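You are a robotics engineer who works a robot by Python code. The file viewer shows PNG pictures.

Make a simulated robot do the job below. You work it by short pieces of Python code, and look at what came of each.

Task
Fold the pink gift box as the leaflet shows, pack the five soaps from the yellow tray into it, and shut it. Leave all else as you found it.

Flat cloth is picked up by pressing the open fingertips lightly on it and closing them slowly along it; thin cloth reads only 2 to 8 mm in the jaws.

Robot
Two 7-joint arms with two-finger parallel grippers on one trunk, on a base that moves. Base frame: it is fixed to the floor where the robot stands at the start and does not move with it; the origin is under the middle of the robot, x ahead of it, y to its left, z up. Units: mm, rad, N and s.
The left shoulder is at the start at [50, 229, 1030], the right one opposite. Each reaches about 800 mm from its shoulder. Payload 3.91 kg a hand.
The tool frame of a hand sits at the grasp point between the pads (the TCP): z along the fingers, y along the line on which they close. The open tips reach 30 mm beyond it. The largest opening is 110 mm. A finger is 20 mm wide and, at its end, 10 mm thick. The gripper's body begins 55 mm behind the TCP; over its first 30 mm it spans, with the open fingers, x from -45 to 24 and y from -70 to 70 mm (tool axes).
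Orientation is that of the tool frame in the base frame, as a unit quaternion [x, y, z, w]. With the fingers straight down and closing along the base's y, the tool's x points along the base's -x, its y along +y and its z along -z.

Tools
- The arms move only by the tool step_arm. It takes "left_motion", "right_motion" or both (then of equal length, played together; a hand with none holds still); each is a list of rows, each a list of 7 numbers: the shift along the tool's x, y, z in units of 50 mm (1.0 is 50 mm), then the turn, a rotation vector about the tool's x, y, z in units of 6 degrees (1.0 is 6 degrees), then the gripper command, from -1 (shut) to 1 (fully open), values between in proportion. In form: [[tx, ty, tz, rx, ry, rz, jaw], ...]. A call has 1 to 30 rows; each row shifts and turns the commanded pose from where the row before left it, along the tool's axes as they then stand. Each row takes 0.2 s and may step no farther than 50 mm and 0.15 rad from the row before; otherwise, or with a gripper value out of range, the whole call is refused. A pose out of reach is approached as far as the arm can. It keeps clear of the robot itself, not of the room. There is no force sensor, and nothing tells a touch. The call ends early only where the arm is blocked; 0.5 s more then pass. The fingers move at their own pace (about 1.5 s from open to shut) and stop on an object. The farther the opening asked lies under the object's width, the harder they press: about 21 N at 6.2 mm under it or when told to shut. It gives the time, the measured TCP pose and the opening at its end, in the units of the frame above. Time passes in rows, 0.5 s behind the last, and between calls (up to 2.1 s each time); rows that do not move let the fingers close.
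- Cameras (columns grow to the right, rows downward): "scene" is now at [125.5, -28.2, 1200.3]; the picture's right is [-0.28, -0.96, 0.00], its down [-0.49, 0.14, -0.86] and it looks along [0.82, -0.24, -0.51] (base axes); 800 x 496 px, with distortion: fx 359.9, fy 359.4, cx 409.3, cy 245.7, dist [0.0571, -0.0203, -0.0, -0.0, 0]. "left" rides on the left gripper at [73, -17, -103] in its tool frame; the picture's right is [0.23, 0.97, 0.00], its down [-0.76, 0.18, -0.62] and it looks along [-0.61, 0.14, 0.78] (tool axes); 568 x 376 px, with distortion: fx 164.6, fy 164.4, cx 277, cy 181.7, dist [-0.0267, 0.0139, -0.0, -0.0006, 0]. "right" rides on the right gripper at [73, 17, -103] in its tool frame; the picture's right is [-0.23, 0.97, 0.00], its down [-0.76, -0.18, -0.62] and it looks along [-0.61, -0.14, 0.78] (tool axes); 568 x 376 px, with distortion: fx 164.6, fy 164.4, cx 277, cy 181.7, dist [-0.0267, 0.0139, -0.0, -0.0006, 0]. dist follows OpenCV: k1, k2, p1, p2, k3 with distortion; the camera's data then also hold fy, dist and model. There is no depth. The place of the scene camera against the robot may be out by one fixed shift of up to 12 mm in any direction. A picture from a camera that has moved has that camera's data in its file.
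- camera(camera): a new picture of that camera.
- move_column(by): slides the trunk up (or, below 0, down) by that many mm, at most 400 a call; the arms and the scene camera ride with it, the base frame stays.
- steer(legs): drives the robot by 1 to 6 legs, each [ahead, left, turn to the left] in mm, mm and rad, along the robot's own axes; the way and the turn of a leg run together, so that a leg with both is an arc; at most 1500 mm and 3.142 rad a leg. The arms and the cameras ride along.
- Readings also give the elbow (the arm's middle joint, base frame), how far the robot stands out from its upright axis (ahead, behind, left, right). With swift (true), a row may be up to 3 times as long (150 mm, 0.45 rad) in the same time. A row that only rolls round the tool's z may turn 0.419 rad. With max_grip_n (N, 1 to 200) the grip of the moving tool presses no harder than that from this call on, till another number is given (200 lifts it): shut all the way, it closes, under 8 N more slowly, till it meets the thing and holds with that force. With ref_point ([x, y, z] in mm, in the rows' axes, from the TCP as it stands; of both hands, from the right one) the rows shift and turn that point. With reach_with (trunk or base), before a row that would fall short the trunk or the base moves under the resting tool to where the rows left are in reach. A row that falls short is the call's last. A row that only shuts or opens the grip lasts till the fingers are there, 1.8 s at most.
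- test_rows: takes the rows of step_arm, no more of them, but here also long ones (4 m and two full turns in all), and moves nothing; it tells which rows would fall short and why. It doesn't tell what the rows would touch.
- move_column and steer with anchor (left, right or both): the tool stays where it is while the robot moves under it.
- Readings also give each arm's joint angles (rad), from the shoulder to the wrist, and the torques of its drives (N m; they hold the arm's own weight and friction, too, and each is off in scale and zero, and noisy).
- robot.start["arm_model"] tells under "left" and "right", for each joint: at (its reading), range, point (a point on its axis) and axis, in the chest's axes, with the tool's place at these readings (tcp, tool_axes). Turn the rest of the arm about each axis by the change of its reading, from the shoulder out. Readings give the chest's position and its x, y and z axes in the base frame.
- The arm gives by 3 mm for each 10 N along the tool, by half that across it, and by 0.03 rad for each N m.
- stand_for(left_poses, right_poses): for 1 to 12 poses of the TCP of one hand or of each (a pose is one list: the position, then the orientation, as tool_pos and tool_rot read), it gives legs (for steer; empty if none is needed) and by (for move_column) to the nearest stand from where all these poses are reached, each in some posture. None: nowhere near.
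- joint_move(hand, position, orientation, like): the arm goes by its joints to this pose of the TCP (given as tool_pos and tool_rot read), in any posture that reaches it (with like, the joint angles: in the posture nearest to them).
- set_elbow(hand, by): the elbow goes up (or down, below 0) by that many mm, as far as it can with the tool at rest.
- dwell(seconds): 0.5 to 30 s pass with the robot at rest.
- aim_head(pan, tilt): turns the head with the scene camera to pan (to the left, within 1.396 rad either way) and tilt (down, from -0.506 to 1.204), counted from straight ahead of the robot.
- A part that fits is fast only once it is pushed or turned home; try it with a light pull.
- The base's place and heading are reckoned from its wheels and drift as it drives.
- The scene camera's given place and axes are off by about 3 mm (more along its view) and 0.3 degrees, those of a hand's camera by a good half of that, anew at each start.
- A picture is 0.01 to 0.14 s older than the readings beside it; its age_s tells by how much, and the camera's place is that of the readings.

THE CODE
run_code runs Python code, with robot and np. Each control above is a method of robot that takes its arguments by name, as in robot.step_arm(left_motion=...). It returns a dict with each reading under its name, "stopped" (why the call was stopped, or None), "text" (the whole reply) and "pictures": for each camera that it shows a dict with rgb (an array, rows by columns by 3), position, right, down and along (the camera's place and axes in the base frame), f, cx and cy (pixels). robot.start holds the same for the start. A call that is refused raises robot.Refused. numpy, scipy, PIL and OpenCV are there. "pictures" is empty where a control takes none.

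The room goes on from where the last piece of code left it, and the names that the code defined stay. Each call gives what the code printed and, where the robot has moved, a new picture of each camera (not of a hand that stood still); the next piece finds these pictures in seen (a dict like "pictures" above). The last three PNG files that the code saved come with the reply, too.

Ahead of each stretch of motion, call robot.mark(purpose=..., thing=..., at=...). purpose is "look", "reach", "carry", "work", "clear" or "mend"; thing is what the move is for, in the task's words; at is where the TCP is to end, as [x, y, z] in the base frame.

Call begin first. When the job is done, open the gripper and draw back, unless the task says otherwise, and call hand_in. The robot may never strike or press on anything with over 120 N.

Request:
begin()

```text
The code runs in /workdir/runs/start0.
clock: 0.0
left_tool_pos: [401.9, 105.7, 1031.3]
left_tool_rot: [-0.001, 1.0, -0.001, 0.0]
left_gripper_width: 109.8
left_joint angles: [1.852, 0.538, -1.302, 1.759, -1.237, 1.918, -1.827]
left_joint torques: [11.24, -0.88, 5.62, 0.45, 0.21, -0.05, -0.16]
left_elbow: [316.0, 370.8, 1109.9]
right_tool_pos: [380.0, -295.0, 1017.2]
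right_tool_rot: [0.0, 1.0, 0.0, 0.0]
right_gripper_width: 109.9
right_joint angles: [-0.314, 2.262, 0.572, 1.93, -0.904, 1.484, -2.501]
right_joint torques: [8.05, 6.06, 5.27, -3.38, 0.03, -0.13, -0.08]
right_elbow: [131.5, -461.7, 1221.0]
trunk travel left (down, up): [-250.0, 253.0]
robot x, y, heading: [4.2, 0.9, 0.001]
stands out: [448.0, 295.0, 436.0, 536.0]
chest position: [0.2, -0.1, 1030.0]
chest axes: [[1.0, 0.0, 0.0], [0.0, 1.0, 0.0], [0.0, 0.0, 1.0]]
head pan, tilt: [-0.286, 0.539]
at 0 s; pictures: scene, right, left
```

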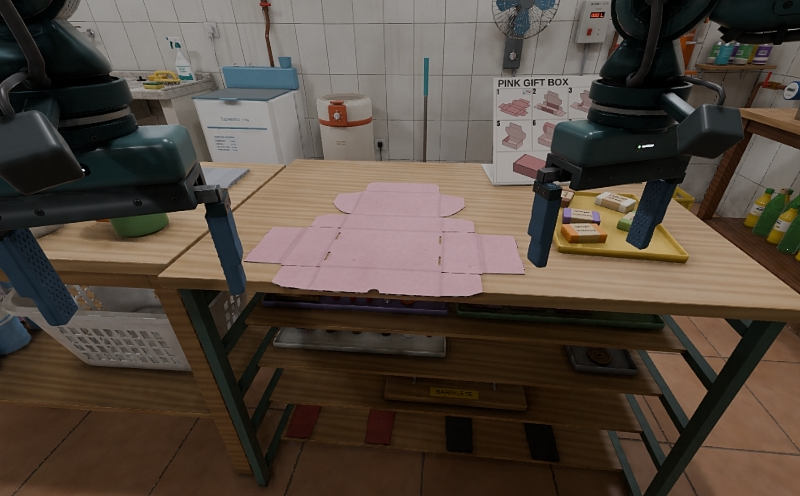

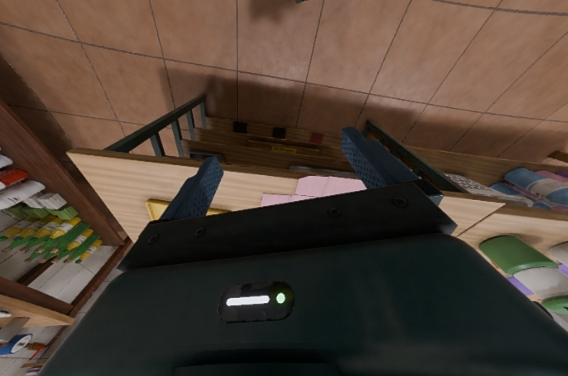

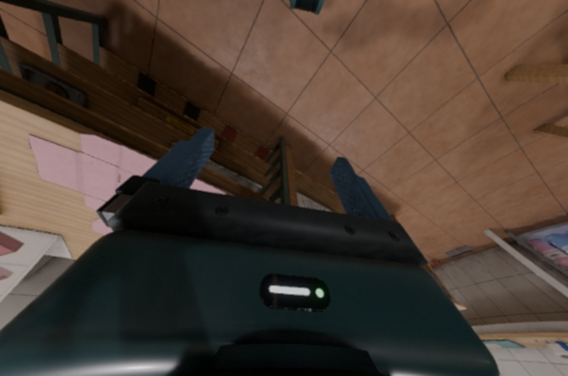

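```python
import cv2, json
from PIL import Image
S=robot.start
print(S.keys())
for k,v in S.items():
    if k not in('pictures',): print(k, v)
p=S['pictures']['scene']
print({k:v for k,v in p.items() if k!='rgb'})
im=p['rgb']
def crop(im,x0,y0,x1,y1,s,name):
    c=cv2.resize(np.ascontiguousarray(im[y0:y1,x0:x1]),None,fx=s,fy=s,interpolation=cv2.INTER_CUBIC)
    Image.fromarray(c).save(name)
crop(im,230,160,560,320,4,'a.png')
crop(im,470,60,720,280,5,'b.png')
```

```text
dict_keys(['stopped', 'text', 'clock', 'left_tool_pos', 'left_tool_rot', 'left_gripper_width', 'left_joint angles', 'left_joint torques', 'left_elbow', 'right_tool_pos', 'right_tool_rot', 'right_gripper_width', 'right_joint angles', 'right_joint torques', 'right_elbow', 'trunk travel left (down, up)', 'robot x, y, heading', 'stands out', 'chest position', 'chest axes', 'head pan, tilt', 'pictures', 'arm_model'])
stopped None
text clock: 0.0
left_tool_pos: [401.9, 105.7, 1031.3]
left_tool_rot: [-0.001, 1.0, -0.001, 0.0]
left_gripper_width: 109.8
left_joint angles: [1.852, 0.538, -1.302, 1.759, -1.237, 1.918, -1.827]
left_joint torques: [11.24, -0.88, 5.62, 0.45, 0.21, -0.05, -0.16]
left_elbow: [316.0, 370.8, 1109.9]
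right_tool_pos: [380.0, -295.0, 1017.2]
right_tool_rot: [0.0, 1.0, 0.0, 0.0]
right_gripper_width: 109.9
right_joint angles: [-0.314, 2.262, 0.572, 1.93, -0.904, 1.484, -2.501]
right_joint torques: [8.05, 6.06, 5.27, -3.38, 0.03, -0.13, -0.08]
right_elbow: [131.5, -461.7, 1221.0]
trunk travel left (down, up): [-250.0, 253.0]
robot x, y, heading: [4.2, 0.9, 0.001]
stands out: [448.0, 295.0, 436.0, 536.0]
chest position: [0.2, -0.1, 1030.0]
chest axes: [[1.0, 0.0, 0.0], [0.0, 1.0, 0.0], [0.0, 0.0, 1.0]]
head pan, tilt: [-0.286, 0.539]
clock 0.0
left_tool_pos [401.9, 105.7, 1031.3]
left_tool_rot [-0.001, 1.0, -0.001, 0.0]
left_gripper_width 109.8
left_joint angles [1.852, 0.538, -1.302, 1.759, -1.237, 1.918, -1.827]
left_joint torques [11.24, -0.88, 5.62, 0.45, 0.21, -0.05, -0.16]
left_elbow [316.0, 370.8, 1109.9]
right_tool_pos [380.0, -295.0, 1017.2]
right_tool_rot [0.0, 1.0, 0.0, 0.0]
right_gripper_width 109.9
right_joint angles [-0.314, 2.262, 0.572, 1.93, -0.904, 1.484, -2.501]
right_joint torques [8.05, 6.06, 5.27, -3.38, 0.03, -0.13, -0.08]
right_elbow [131.5, -461.7, 1221.0]
trunk travel left (down, up) [-250.0, 253.0]
robot x, y, heading [4.2, 0.9, 0.001]
stands out [448.0, 295.0, 436.0, 536.0]
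chest position [0.2, -0.1, 1030.0]
chest axes [[1.0, 0.0, 0.0], [0.0, 1.0, 0.0], [0.0, 0.0, 1.0]]
head pan, tilt [-0.286, 0.539]
arm_model {'left': {'at': [1.85267, 0.53843, -1.30289, 1.75964, -1.23709, 1.91742, -1.82649], 'range': [[-1.15192, 2.96706], [-0.40143, 2.56563], [-2.56563, 2.56563], [0.03491, 2.51327], [-2.86234, 2.86234], [-2.00713, 2.00713], [-3.00197, 3.00197]], 'point': [[50.0, 164.6, 0.0], [50.0, 229.0, 0.0], [126.7, 276.7, 22.2], [313.7, 371.4, 81.9], [354.4, 291.1, 120.7], [403.2, 105.5, 190.0], [403.2, 105.5, 135.0]], 'axis': [[0.0, -1.0, 0.0], [-0.2781, 0.0, 0.9605], [-0.8247, -0.5128, -0.2388], [0.3986, -0.2273, -0.8885], [-0.2394, 0.9094, -0.3401], [0.9671, 0.2546, 0.0001], [-0.0002, 0.0003, 1.0]], 'slides': [False, False, False, False, False, False, False], 'tcp': [403.2, 105.5, 0.0], 'tool_axes': [[-1.0, -0.0017, -0.0002], [-0.0017, 1.0, -0.0003], [0.0002, -0.0003, -1.0]]}, 'right': {'at': [-0.31468, 2.26282, 0.57229, 1.93086, -0.90443, 1.4844, -2.50175], 'range': [[-1.15192, 2.96706], [-0.40143, 2.56563], [-2.56563, 2.56563], [0.03491, 2.51327], [-2.86234, 2.86234], [-2.00713, 2.00713], [-3.00197, 3.00197]], 'point': [[50.0, -164.6, 0.0], [50.0, -229.0, 0.0], [68.4, -300.6, 56.4], [129.8, -460.8, 190.8], [216.8, -415.7, 194.8], [379.8, -294.3, 177.3], [379.8, -294.3, 122.3]], 'axis': [[0.0, -1.0, 0.0], [-0.9509, 0.0, 0.3095], [0.1975, -0.77, 0.6067], [-0.3147, 0.5363, 0.7832], [0.7993, 0.5947, -0.0862], [-0.597, 0.8023, -0.0001], [0.0002, 0.0, -1.0]], 'slides': [False, False, False, False, False, False, False], 'tcp': [379.9, -294.3, -12.7], 'tool_axes': [[-1.0, 0.0001, -0.0002], [0.0001, 1.0, 0.0], [0.0002, 0.0, -1.0]]}}
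{'position': array([ 125.5,  -28.2, 1200.3]), 'right': array([-0.2818, -0.9595,  0.    ]), 'down': array([-0.493 ,  0.1448, -0.8579]), 'along': array([ 0.8231, -0.2417, -0.5138]), 'f': 359.9, 'cx': 409.3, 'cy': 245.7, 'fy': 359.4, 'dist': array([ 0.0571, -0.0203, -0.    , -0.    ,  0.    ]), 'model': 'radial', 'age_s': 0.076}
at 0 s; pictures: a.png, b.png
```

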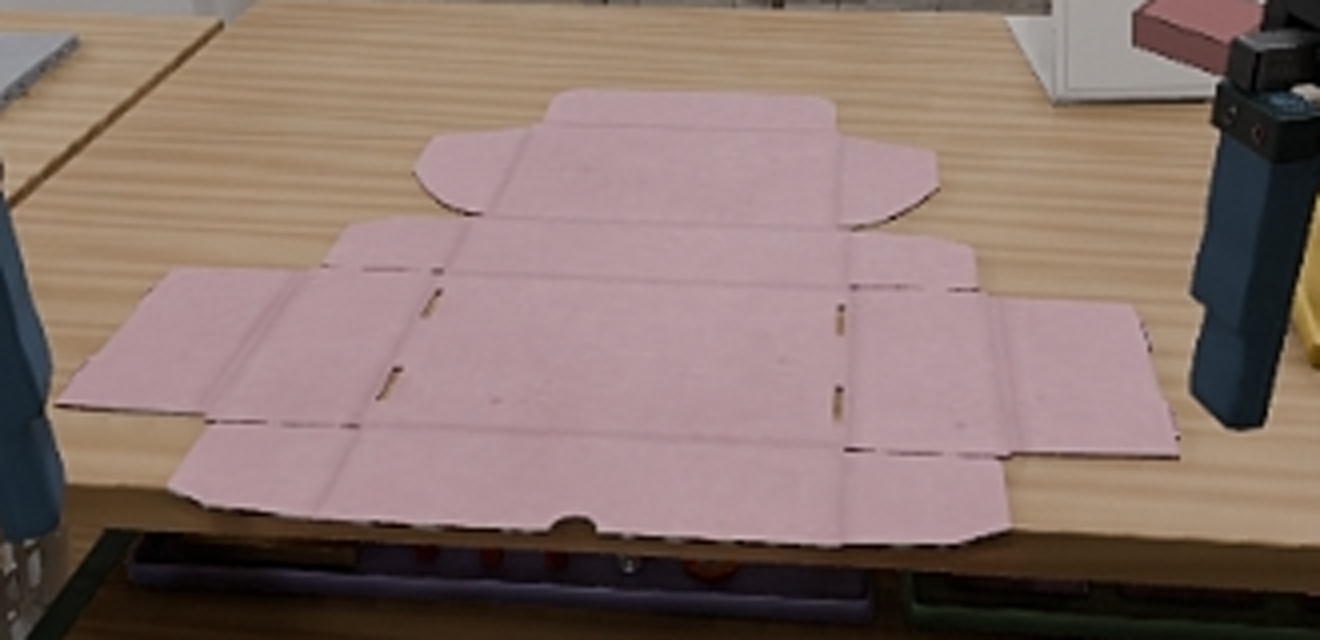

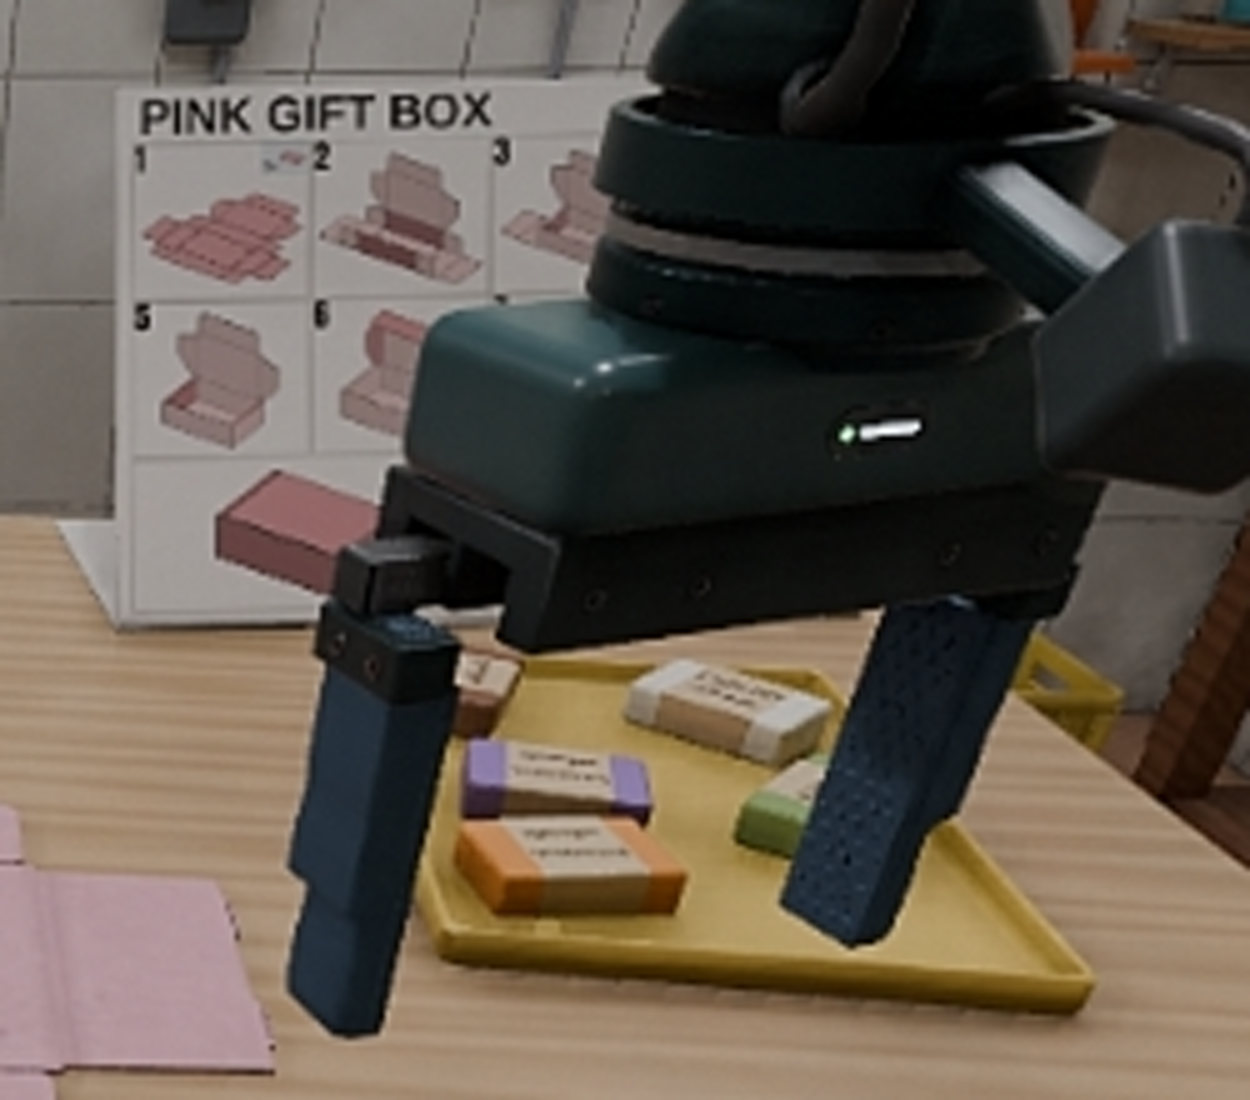

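```python
from scipy.spatial.transform import Rotation as Rot
from scipy.optimize import least_squares
np.set_printoptions(precision=3,suppress=True,linewidth=160)
def K(p): return np.array([[p['f'],0,p['cx']],[0,p.get('fy',p['f']),p['cy']],[0,0,1.]])
def RC(p): return np.array([p['right'],p['down'],p['along']],float)
def ray(p,u,v):
    n=cv2.undistortPointsIter(np.array([[[u,v]]],float),K(p),np.array(p['dist'],float),None,None,(3,50,1e-9))[0,0]
    d=RC(p).T@np.array([n[0],n[1],1.]); return d/np.linalg.norm(d)
def onz(p,u,v,z):
    d=ray(p,u,v); o=np.array(p['position'],float); return o+d*(z-o[2])/d[2]
def proj(p,P):
    P=np.atleast_2d(np.array(P,float)); Q=(P-np.array(p['position']))@RC(p).T
    uv,_=cv2.projectPoints(Q,np.zeros(3),np.zeros(3),K(p),np.array(p['dist'],float)); return uv[:,0,:]
def tri(obs):
    A=np.zeros((3,3));b=np.zeros(3)
    for p,u,v in obs:
        d=ray(p,u,v);M=np.eye(3)-np.outer(d,d);A+=M;b+=M@np.array(p['position'])
    X=np.linalg.solve(A,b)
    return X,[np.round(proj(p,X)[0]-[u,v],1) for p,u,v in obs]
def crop(im,x0,y0,x1,y1,s,name,grid=None):
    if isinstance(im,dict): im=im['rgb']
    c=cv2.resize(np.ascontiguousarray(im[y0:y1,x0:x1]),None,fx=s,fy=s,interpolation=cv2.INTER_CUBIC)
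    if grid:
        for x in range((x0//grid+1)*grid,x1,grid):
            X=int((x-x0+.5)*s); cv2.line(c,(X,0),(X,8),(255,255,0),1); cv2.putText(c,str(x),(X-12,20),0,.4,(255,255,0),1)
        for y in range((y0//grid+1)*grid,y1,grid):
            Y=int((y-y0+.5)*s); cv2.line(c,(0,Y),(8,Y),(255,255,0),1); cv2.putText(c,str(y),(10,Y+4),0,.4,(255,255,0),1)
    Image.fromarray(c).save(name)
P0=S['pictures']
crop(P0['left'],0,100,240,220,5,'a.png',20)
crop(P0['right'],130,140,400,230,5,'b.png',20)
```

```text
at 0 s; pictures: a.png, b.png
```

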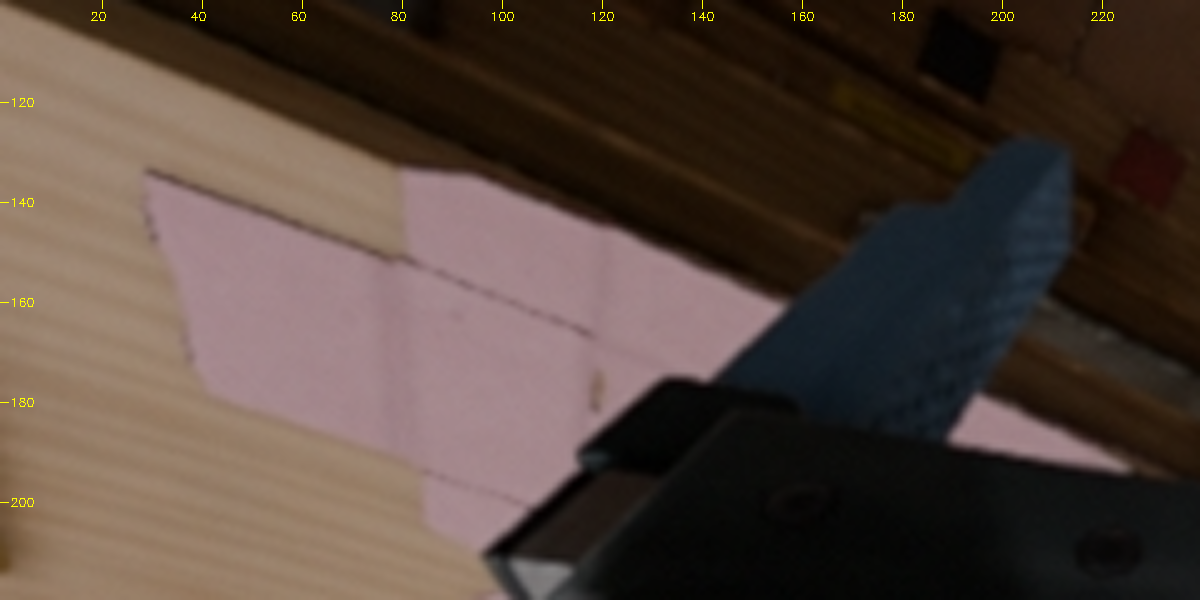

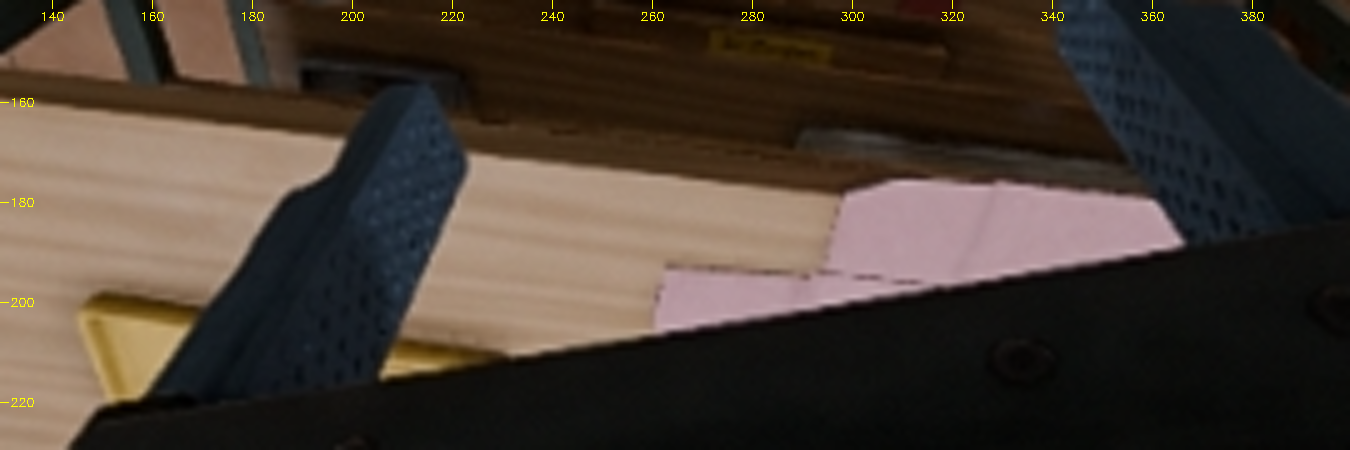

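```python
s,l,r=P0['scene'],P0['left'],P0['right']
def sc(X,Y,x0=230,y0=160,k=4): return (x0+(X+.5)/k-.5,y0+(Y+.5)/k-.5)
print(tri([(s,*sc(1178,456)),(l,28.5,133.5),(r,262.5,192.7)]))
print(tri([(s,*sc(1010,527)),(l,79.5,133),(r,298.3,178)]))
print(tri([(s,*sc(1136,305)),(l,40.5,177.5)]))
print(tri([(l,28.5,133.5),(r,262.5,192.7)]))
print(tri([(l,79.5,133),(r,298.3,178)]))
pts=dict(fl=(360,427),fr=(845,450),br=(848,286),bl=(443,272),lin_f=(57,404),lin_b=(172,268),rin_f=(1178,456),rin_b=(1136,305),
 lo_f=(207,415),lo_b=(300,270),ro_f=(1008,453),ro_b=(988,294),fw_l=(316,513),fw_r=(842,545),bw_l=(470,220),bw_r=(848,230),lid_l=(530,126),lid_r=(838,133),tuck_l=(565,90),tuck_r=(825,97),earfl=(168,487),earfr=(1010,527),flapl=(413,172),flapr=(940,187))
for z in (850,):
  for k,v in pts.items(): print(k,onz(s,*sc(*v),z))
```

```text
(array([ 579.071, -377.716,  811.007]), [array([-0.6,  4.9]), array([-4.8,  1.2]), array([0.4, 1.5])])
(array([ 552.35 , -281.049,  812.005]), [array([-0.6,  5. ]), array([-3.6,  1. ]), array([0.5, 1.6])])
(array([ 711.55 , -433.397,  810.611]), [array([-0.7,  3.7]), array([-4. ,  2.5])])
(array([ 580.627, -379.806,  802.746]), [array([-0.1,  0.2]), array([-0. , -0.1])])
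(array([ 553.212, -281.58 ,  804.408]), [array([ 0., -0.]), array([-0.,  0.])])
fl [663.608 -25.206 850.   ]
fr [ 588.356 -219.603  850.   ]
br [ 723.524 -272.226  850.   ]
bl [796.477 -77.026 850.   ]
lin_f [719.479  99.704 850.   ]
lin_b [839.557  55.684 850.   ]
rin_f [ 545.588 -351.197  850.   ]
rin_b [ 664.894 -401.376  850.   ]
lo_f [691.89   37.408 850.   ]
lo_b [819.152  -6.877 850.   ]
ro_f [ 567.195 -284.402  850.   ]
ro_b [ 695.794 -336.536  850.   ]
fw_l [607.027  -4.086 850.   ]
fw_r [ 529.385 -196.092  850.   ]
bw_l [853.71  -98.917 850.   ]
bw_r [ 783.404 -294.916  850.   ]
lid_l [ 978.522 -154.287  850.   ]
lid_r [ 913.079 -337.347  850.   ]
tuck_l [1034.211 -187.742  850.   ]
tuck_r [ 973.241 -350.552  850.   ]
earfl [641.636  51.772 850.   ]
earfr [ 521.563 -262.806  850.   ]
flapl [927.449 -75.823 850.   ]
flapr [ 820.654 -365.658  850.   ]
at 0 s; pictures: none, as the robot has not moved
```

```python
def pose(rd,h): return np.array(rd[h+'_tool_pos'],float),Rot.from_quat(rd[h+'_tool_rot']).as_matrix()
def tipcorners(rd,h,w=None):
    p,R=pose(rd,h); w=rd[h+'_gripper_width'] if w is None else w
    out=[]
    for sg in(1,-1):
        out.append([p+R@np.array([x,sg*(w/2+t),30]) for x,t in((10,0),(10,10),(-10,10),(-10,0))])
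    return np.array(out)
def overlay(p,polys,x0,y0,x1,y1,s,name,col=(0,255,0),closed=True,grid=20):
    c=cv2.resize(np.ascontiguousarray(p['rgb'][y0:y1,x0:x1]),None,fx=s,fy=s,interpolation=cv2.INTER_CUBIC)
    for P in polys:
        uv=(proj(p,P)-[x0,y0]+.5)*s-.5
        if len(uv)==1: cv2.circle(c,tuple(np.int32(uv[0])),3,col,1)
        else: cv2.polylines(c,[np.int32(uv*16)],closed,col,1,cv2.LINE_AA,4)
    if grid:
        for x in range((x0//grid+1)*grid,x1,grid):
            X=int((x-x0+.5)*s); cv2.line(c,(X,0),(X,8),(255,255,0),1); cv2.putText(c,str(x),(X-12,20),0,.4,(255,255,0),1)
        for y in range((y0//grid+1)*grid,y1,grid):
            Y=int((y-y0+.5)*s); cv2.line(c,(0,Y),(8,Y),(255,255,0),1); cv2.putText(c,str(y),(10,Y+4),0,.4,(255,255,0),1)
    if name: Image.fromarray(c).save(name)
    return c
T=list(tipcorners(S,'left'))+list(tipcorners(S,'right'))
overlay(s,T,0,200,280,340,5,'a.png')
overlay(s,T,500,160,700,290,6,'b.png')
overlay(r,T[2:],150,100,420,230,5,'c.png')
```

```text
at 0 s; pictures: a.png, b.png, c.png
```

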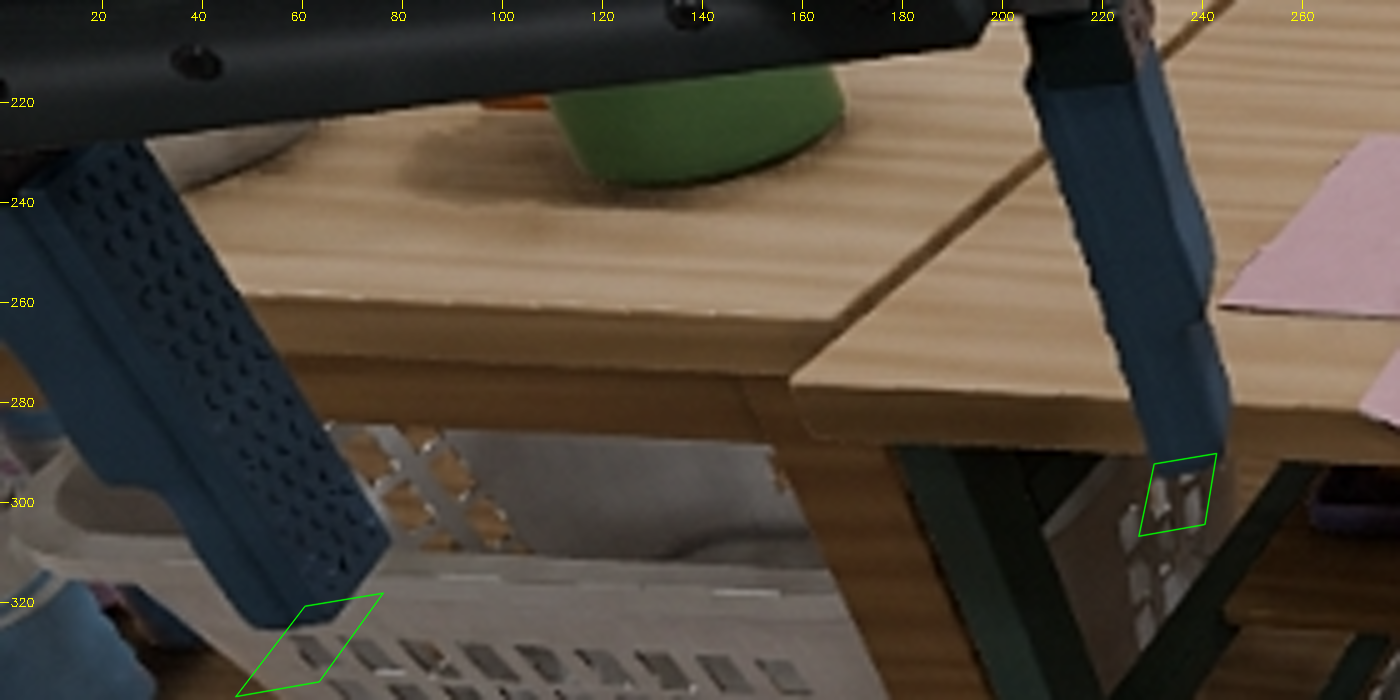

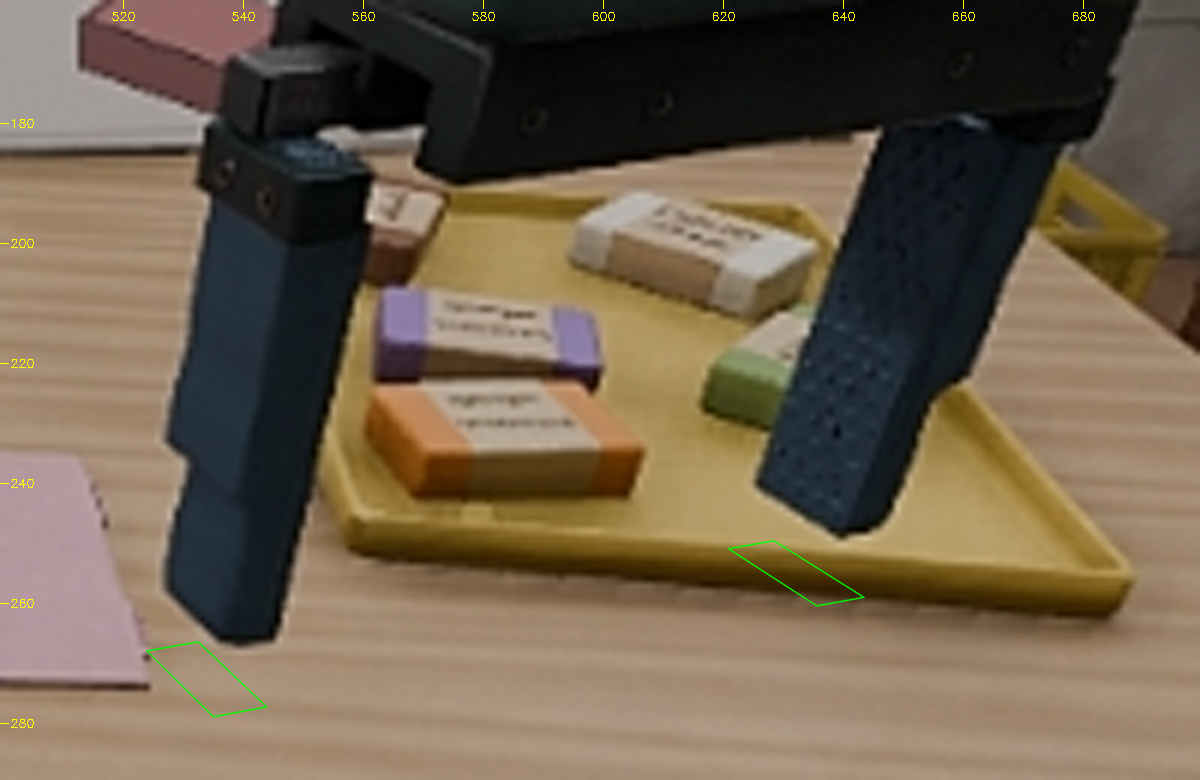

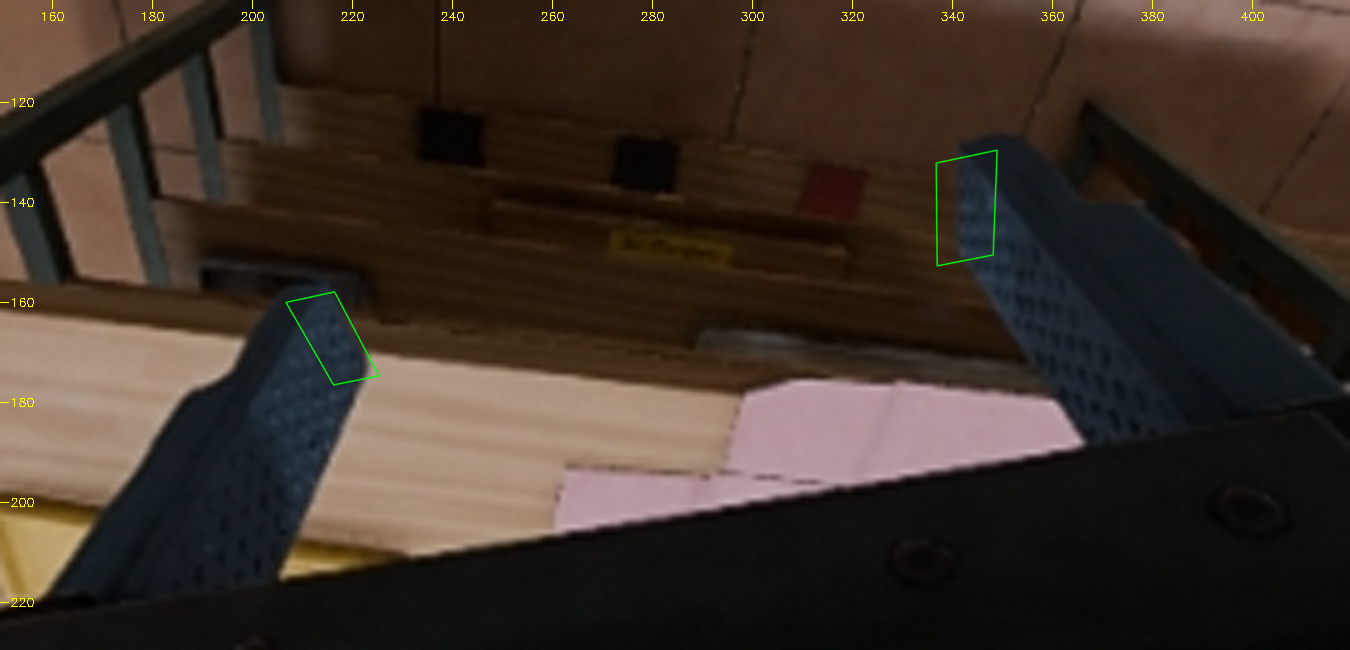

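```python
crop(r,195,140,245,190,14,'a.png',10)
crop(r,325,115,375,165,14,'b.png',10)
overlay(l,T[:2],170,110,400,210,6,'c.png')
```

```text
at 0 s; pictures: a.png, b.png, c.png
```

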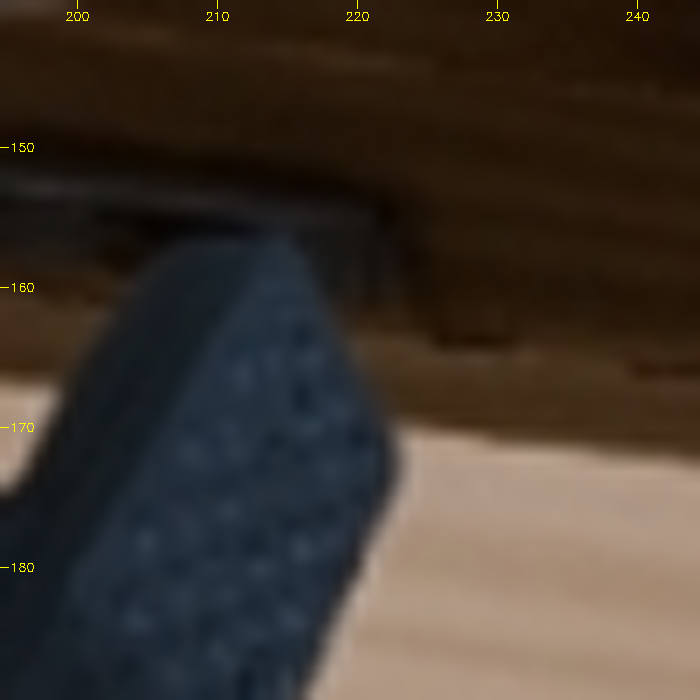

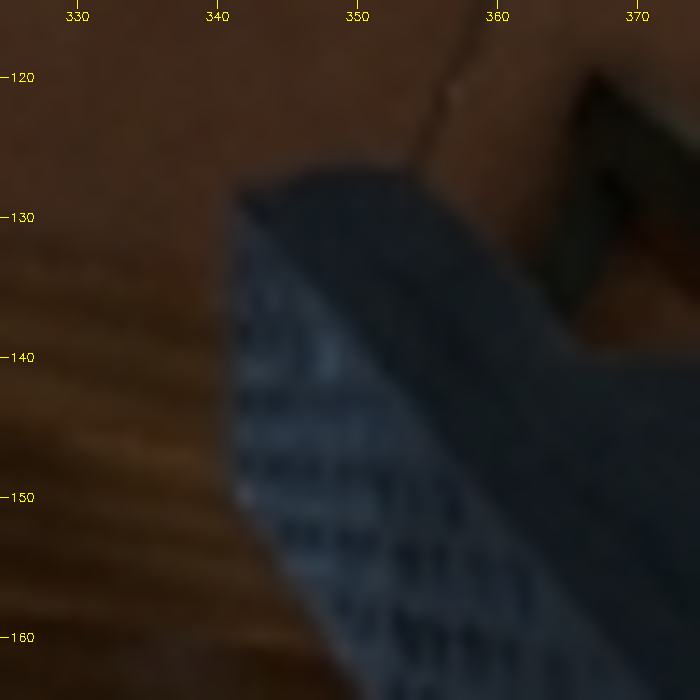

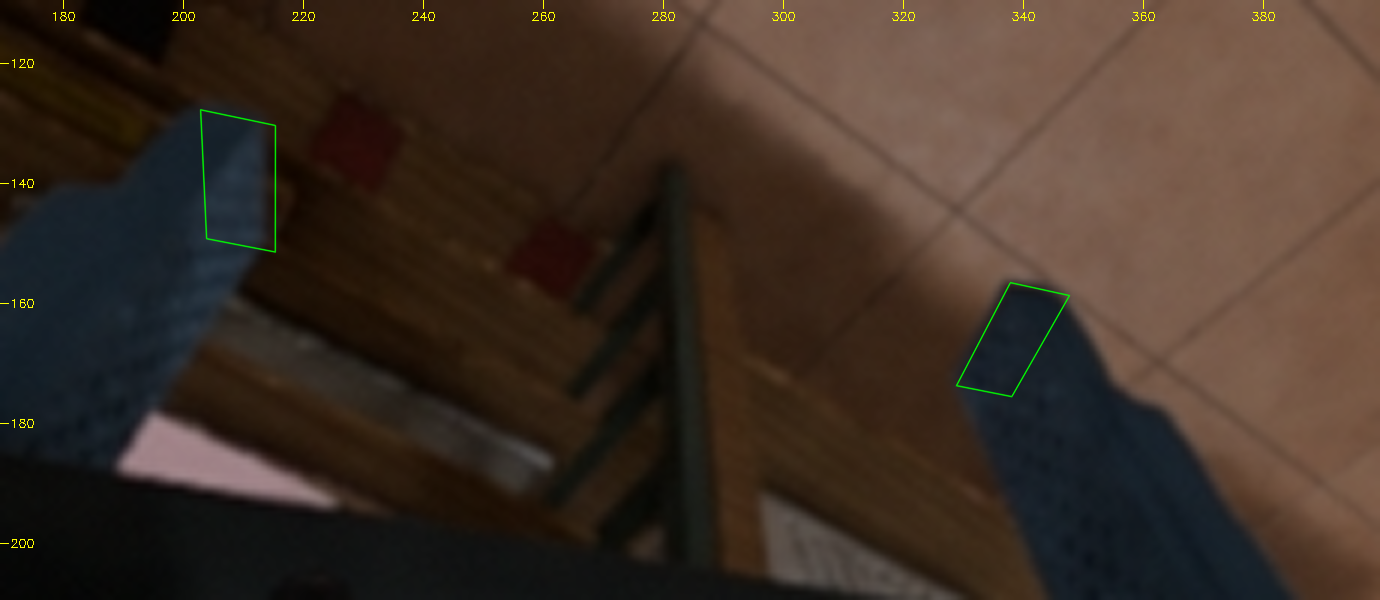

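```python
def tp(rd,h,v):
    p,R=pose(rd,h); return p+R@np.array(v,float)
obs=[(tp(S,'left',[-10,55,30]),(77.7,308.7)),(tp(S,'left',[10,55,30]),(64.5,325)),(tp(S,'left',[10,-55,30]),(231,295)),
(tp(S,'right',[-10,65,30]),(527,258)),(tp(S,'right',[10,65,30]),(537,267.5)),(tp(S,'right',[10,55,30]),(545.5,266)),
(tp(S,'right',[-10,-55,30]),(625.5,240.3)),(tp(S,'right',[10,-55,30]),(639.5,249.2)),
]
def adj(p,x):
    q=dict(p); R=RC(p); q['position']=np.array(p['position'])+x[:3]
    R2=Rot.from_rotvec(x[3:6]).as_matrix()@R
    q['right'],q['down'],q['along']=R2; return q
bl=[[sc(1178,456),(28.5,133.5),(262.5,192.7)],[sc(1010,527),(79.5,133),(298.3,178)],[sc(1136,305),(40.5,177.5),None]]
def res(x):
    q=adj(s,x[:6]); e=[]
    for P,uv in obs: e+=list(proj(q,P)[0]-uv)
    z=x[6]
    for i,b in enumerate(bl):
        P=[x[7+2*i],x[8+2*i],z]
        e+=list((proj(q,P)[0]-b[0])/.6)
        e+=list((proj(l,P)[0]-b[1])/.8)
        if b[2]: e+=list((proj(r,P)[0]-b[2])/.8)
    e+=list(x[:3]/10)+list(x[3:6]/0.004)
    return np.array(e)
o=least_squares(res,np.r_[np.zeros(6),803,580,-380,553,-281,711,-433])
print(o.x,o.fun)
SC=o.x[:6].copy()
s1=adj(s,SC); ZT=o.x[6]
W={k:onz(s1,*sc(*v),ZT) for k,v in pts.items()}
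ey=(W['fl']-W['fr']+W['bl']-W['br']+W['lin_f']-W['rin_f']); ey/=np.linalg.norm(ey); ex=np.cross(ey,[0,0,1])
C=(W['fl']+W['fr']+W['bl']+W['br'])/4
print(C,np.arctan2(ex[1],ex[0]))
for k,v in W.items(): print(k,v,np.round([(v-C)@ex,(v-C)@ey],1))
for k,uv in dict(tfl=(157.5,275.5),tfr=(800,311),tbl=(295,159.5),tbr=(645,176),tmid=(600,301)).items():
    v=onz(s1,*uv,ZT); print(k,v,np.round([(v-C)@ex,(v-C)@ey],1))
```

```text
[  -1.8      2.994   -7.812    0.007   -0.      -0.005  804.574  579.895 -377.753  554.113 -281.389  708.613 -430.877] [-0.062 -1.148  0.539 -0.18  -1.342  0.801 -0.242 -0.716  1.055  0.383  1.459  0.23  -1.471 -0.218 -0.527  0.046  0.344  0.213 -0.223  0.499  0.771 -0.004
  0.536  0.609  0.345  0.53   0.172  0.429 -0.428  0.316 -0.553  0.366 -0.18   0.299 -0.781  1.69  -0.057 -1.344]
[ 743.093 -156.318  804.574] -0.37487843162512685
fl [712.884 -21.26  804.574] [-77.6 114.6]
fr [ 628.413 -234.104  804.574] [ -78.2 -114.4]
br [ 774.498 -291.442  804.574] [  78.7 -114.2]
bl [856.578 -78.466 804.574] [ 77.1 114. ]
lin_f [775.566 115.981 804.574] [-69.5 265.3]
lin_b [905.525  66.93  804.574] [ 69.4 267.2]
rin_f [ 580.34  -377.615  804.574] [ -70.4 -265.5]
rin_b [ 709.184 -431.834  804.574] [  69.3 -268.8]
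lo_f [744.584  47.487 804.574] [-73.2 190.2]
lo_b [882.325  -1.673 804.574] [ 72.9 194.9]
ro_f [ 604.61  -304.832  804.574] [ -74.5 -188.9]
ro_b [ 743.539 -361.396  804.574] [  75.5 -190.7]
fw_l [651.43    2.159 804.574] [-143.3  113.9]
fw_r [ 564.417 -208.379  804.574] [-147.2 -113.9]
bw_l [ 918.227 -102.537  804.574] [143.3 114.2]
bw_r [ 838.953 -316.061  804.574] [ 147.7 -113.5]
lid_l [1051.998 -163.132  804.574] [289.9 106.8]
lid_r [ 978.093 -361.898  804.574] [ 294.  -105.3]
tuck_l [1111.263 -199.567  804.574] [358.4  94.6]
tuck_r [1042.521 -376.076  804.574] [359.1 -94.9]
earfl [689.947  63.53  804.574] [-130.   185.1]
earfr [ 555.158 -281.302  804.574] [-129.1 -185.1]
flapl [998.385 -77.47  804.574] [208.7 166.8]
flapr [ 878.036 -392.739  804.574] [ 212.1 -170.6]
tfl [768.774 257.751 804.574] [-127.7  394.7]
tfr [ 374.26  -725.597  804.574] [-134.8 -664.8]
tbl [1389.258    5.52   804.574] [542.  387.2]
tbr [ 911.435 -977.439  804.574] [ 457.3 -702.5]
tmid [ 478.464 -452.961  804.574] [-137.6 -372.9]
at 0 s; pictures: none, as the robot has not moved
```

```python
AM=S['arm_model']
def _rot(ax,t):
    x,y,z=ax; c,s_=np.cos(t),np.sin(t); C_=1-c
    return np.array([[c+x*x*C_,x*y*C_-z*s_,x*z*C_+y*s_],[y*x*C_+z*s_,c+y*y*C_,y*z*C_-x*s_],[z*x*C_-y*s_,z*y*C_+x*s_,c+z*z*C_]])
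MD={h:dict(at=np.array(AM[h]['at']),rng=np.array(AM[h]['range']),pt=np.array(AM[h]['point']),ax=np.array(AM[h]['axis'])/np.linalg.norm(AM[h]['axis'],axis=1)[:,None],tcp=np.array(AM[h]['tcp']),R=np.array(AM[h]['tool_axes']).T) for h in('left','right')}
def fk(h,q,full=False):
    m=MD[h];R=np.eye(3);t=np.zeros(3);P=[];A=[]
    for i in range(7):
        P.append(R@m['pt'][i]+t);A.append(R@m['ax'][i])
        Ri=_rot(m['ax'][i],q[i]-m['at'][i]); t=t+R@(m['pt'][i]-Ri@m['pt'][i]); R=R@Ri
    p=R@m['tcp']+t;Rt=R@m['R']
    return (p,Rt,np.array(P),np.array(A)) if full else (p,Rt)
def ik(h,p,R,q0,it=60):
    m=MD[h];q=np.array(q0,float);lo,hi=m['rng'][:,0]+.03,m['rng'][:,1]-.03
    for k in range(it):
        pc,Rc,P,A=fk(h,q,True)
        e=np.r_[(p-pc)/300,Rot.from_matrix(R@Rc.T).as_rotvec()]
        if np.linalg.norm(e)<1e-3: break
        J=np.vstack([np.cross(A,pc-P).T/300,A.T]); 
        w=np.ones(7)
        for _ in range(3):
            Jw=J*w; dq=w*(Jw.T@np.linalg.solve(Jw@Jw.T+2e-3*np.eye(6),e))
            bad=((q+dq<lo)&(dq<0))|((q+dq>hi)&(dq>0))
            if not bad.any(): break
            w[bad]=0.02
        n=np.abs(dq).max(); 
        if n>.3:dq*=.3/n
        q=np.clip(q+dq,lo,hi)
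    return q,np.linalg.norm(e)
for h in MD:
    P=MD[h]['pt']; print(h,np.linalg.norm(P[3]-P[1]),np.linalg.norm(P[5]-P[3]),np.linalg.norm(P[5]-MD[h]['tcp']))
    print(fk(h,np.zeros(7),True))
for k,uv in dict(leaf_l=(493.5,185),leaf_r=(560,184),tray_fl=(558,251),tray_fr=(686,262),tray_br=(633,197),orange=(588,242)).items():
    v=onz(s1,*uv,ZT); print(k,v,np.round([(v-C)@ex,(v-C)@ey],1))
```

```text
left 310.6816055063447 300.6637158022231 190.0
(array([  50.072,  229.138, -800.037]), array([[-1.,  0., -0.],
       [ 0.,  1.,  0.],
       [ 0.,  0., -1.]]), array([[  50.   ,  164.6  ,    0.   ],
       [  50.   ,  229.   ,    0.   ],
       [  49.989,  229.006,  -93.011],
       [  70.022,  229.031, -310.036],
       [  49.996,  229.026, -405.999],
       [  50.082,  229.086, -610.037],
       [  50.1  ,  229.094, -665.037]]), array([[ 0., -1.,  0.],
       [ 1.,  0., -0.],
       [ 0.,  0.,  1.],
       [ 0., -1.,  0.],
       [ 0., -0.,  1.],
       [ 0., -1., -0.],
       [ 0., -0.,  1.]]))
right 310.6508007393511 300.67341086301593 190.00002631578766
(array([  50.043, -228.925, -800.016]), array([[-1., -0., -0.],
       [-0.,  1.,  0.],
       [ 0.,  0., -1.]]), array([[  50.   , -164.6  ,    0.   ],
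       [  50.   , -229.   ,    0.   ],
       [  50.042, -228.99 ,  -92.984],
       [  70.022, -228.987, -310.005],
       [  50.032, -228.913, -406.023],
       [  49.961, -228.961, -610.016],
       [  49.97 , -228.955, -665.016]]), array([[ 0., -1.,  0.],
       [-1.,  0., -0.],
       [ 0.,  0., -1.],
       [-0., -1., -0.],
       [ 0.,  0., -1.],
       [ 0., -1., -0.],
       [-0.,  0., -1.]]))
leaf_l [ 984.917 -529.058  804.574] [ 361.5 -258.3]
leaf_r [ 934.125 -709.531  804.574] [ 380.3 -444.8]
tray_fl [ 629.284 -483.841  804.574] [  14.  -346.4]
tray_fr [ 527.964 -684.327  804.574] [  -6.9 -570.1]
tray_br [ 799.61  -827.867  804.574] [ 298.5 -604.2]
orange [ 641.696 -563.907  804.574] [  54.9 -416.4]
at 0 s; pictures: none, as the robot has not moved
```

```python
for z in(0,100,200,300):
    print(z,onz(l,305,12,z),onz(r,300,3,z))
for k,uv,z in [('legL',(262,484),0),('legR',(655,496),0),('shelf',(450,460),150)]:
    v=onz(s1,*uv,z); print(k,v,np.round([(v-C)@ex,(v-C)@ey],1))
crop(l,220,0,400,60,6,'a.png',20)
crop(r,200,0,380,60,6,'b.png',20)
crop(s,490,75,575,190,9,'c.png')
```

```text
0 [149.061 185.6     0.   ] [ 155.168 -130.164    0.   ]
100 [165.083 177.061 100.   ] [ 168.685 -143.261  100.   ]
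200 [181.104 168.523 200.   ] [ 182.201 -156.359  200.   ]
300 [197.126 159.985 300.   ] [ 195.717 -169.456  300.   ]
legL [805.925 241.609   0.   ] [-87.2 393.3]
legR [ 446.738 -863.272    0.   ] [ -16.9 -766.4]
shelf [ 631.186 -289.364  150.   ] [ -55.4 -164.8]
at 0 s; pictures: a.png, b.png, c.png
```

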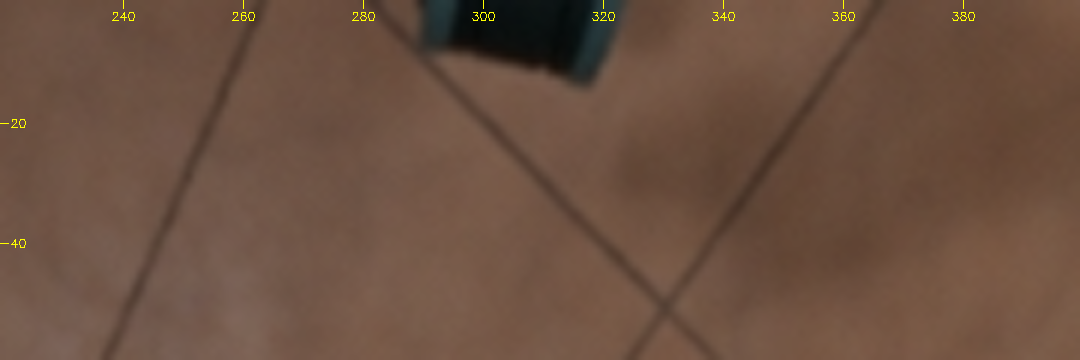

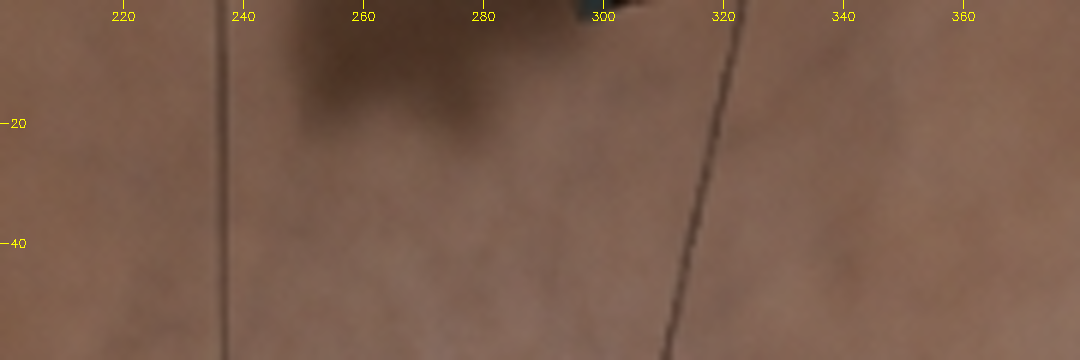

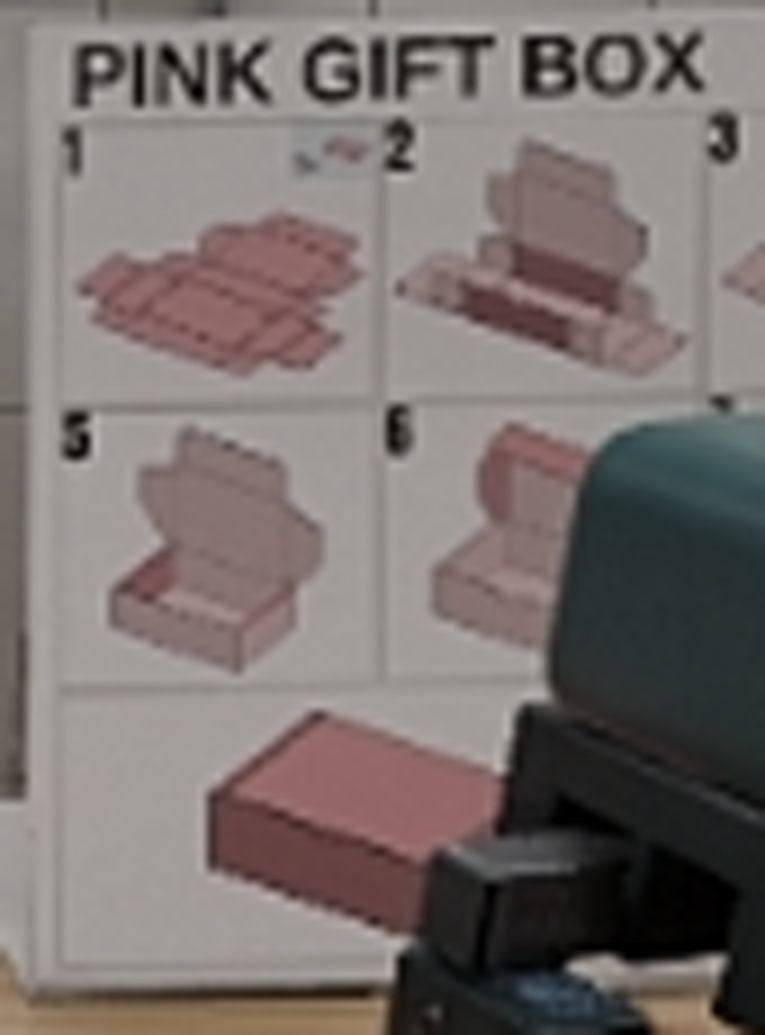

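```python
th=-0.376
tgt=C[:2]-480*ex[:2]; d=tgt-np.array([4.2,0.9])
A=np.array([[np.sin(th)/th,-(1-np.cos(th))/th],[(1-np.cos(th))/th,np.sin(th)/th]])
v=np.linalg.solve(A,d); print(tgt,v)
robot.mark(purpose="reach",thing="pink gift box",at=[float(x) for x in C+[0,0,200]])
rd=robot.steer(legs=[[float(v[0]),float(v[1]),th]])
print(rd['text'])
```

```text
[296.428  19.439] [285.292  73.259]
clock: 2.3
left_tool_pos: [706.3, -28.8, 1029.8]
left_tool_rot: [0.184, 0.983, 0.0, 0.0]
left_gripper_width: 109.8
left_joint angles: [1.852, 0.538, -1.302, 1.759, -1.237, 1.918, -1.826]
left_joint torques: [11.39, -0.13, 5.81, 0.8, 0.18, -0.05, -0.18]
left_elbow: [717.4, 253.3, 1112.0]
right_tool_pos: [537.8, -392.2, 1017.4]
right_tool_rot: [0.184, 0.983, 0.0, 0.0]
right_gripper_width: 109.9
right_joint angles: [-0.314, 2.262, 0.572, 1.93, -0.904, 1.484, -2.501]
right_joint torques: [8.2, 6.25, 5.14, -3.32, 0.05, -0.15, -0.09]
right_elbow: [242.3, -460.6, 1220.0]
trunk travel left (down, up): [-250.0, 253.0]
robot x, y, heading: [290.3, 17.6, -0.369]
stands out: [448.0, 295.0, 436.0, 536.0]
chest position: [291.0, 18.2, 1029.6]
chest axes: [[0.932, -0.3624, -0.0002], [0.3624, 0.932, 0.0], [0.0002, -0.0001, 1.0]]
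head pan, tilt: [-0.286, 0.539]
at 2 s; pictures: scene, right, left
```

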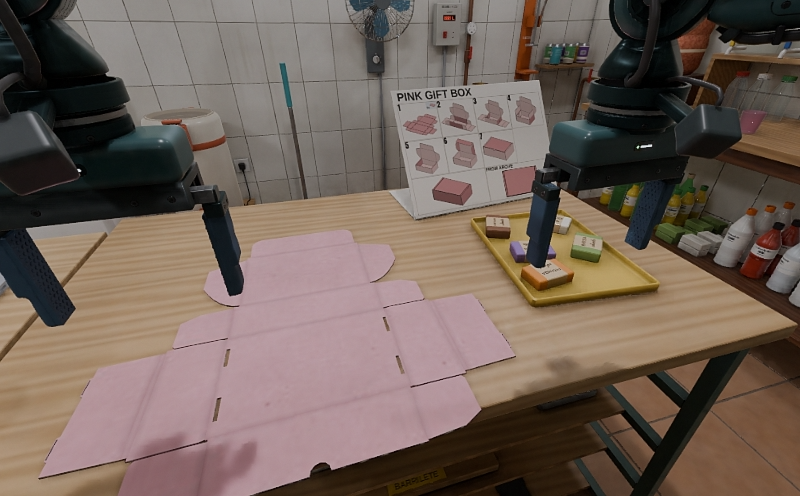

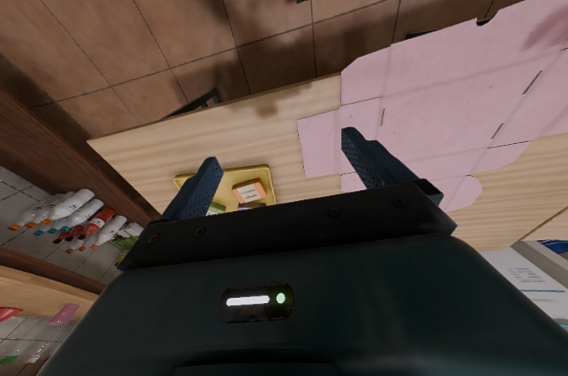

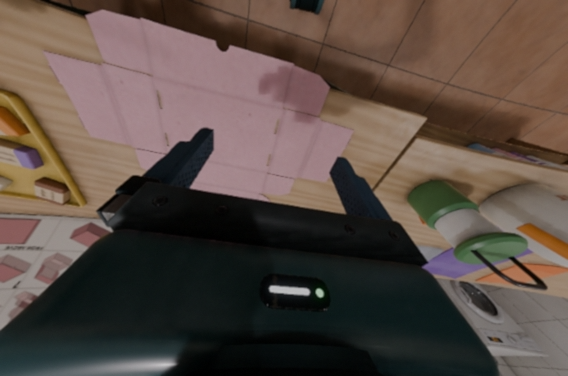

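```python
P1=dict(seen); R1=rd
ims=[robot.camera(camera='scene')['pictures']['scene']['rgb'].astype(float) for _ in range(6)]
av=np.uint8(np.mean(ims,0)); P1['scene']=dict(P1['scene'],rgb=av)
c=cv2.resize(av[75:225,385:555],None,fx=8,fy=8,interpolation=cv2.INTER_LANCZOS4); Image.fromarray(c).save('a.png')
crop(av,20,300,300,496,5,'b.png',20)
crop(av,260,220,540,496,5,'c.png',20)
```

```text
at 2 s; pictures: a.png, b.png, c.png
```

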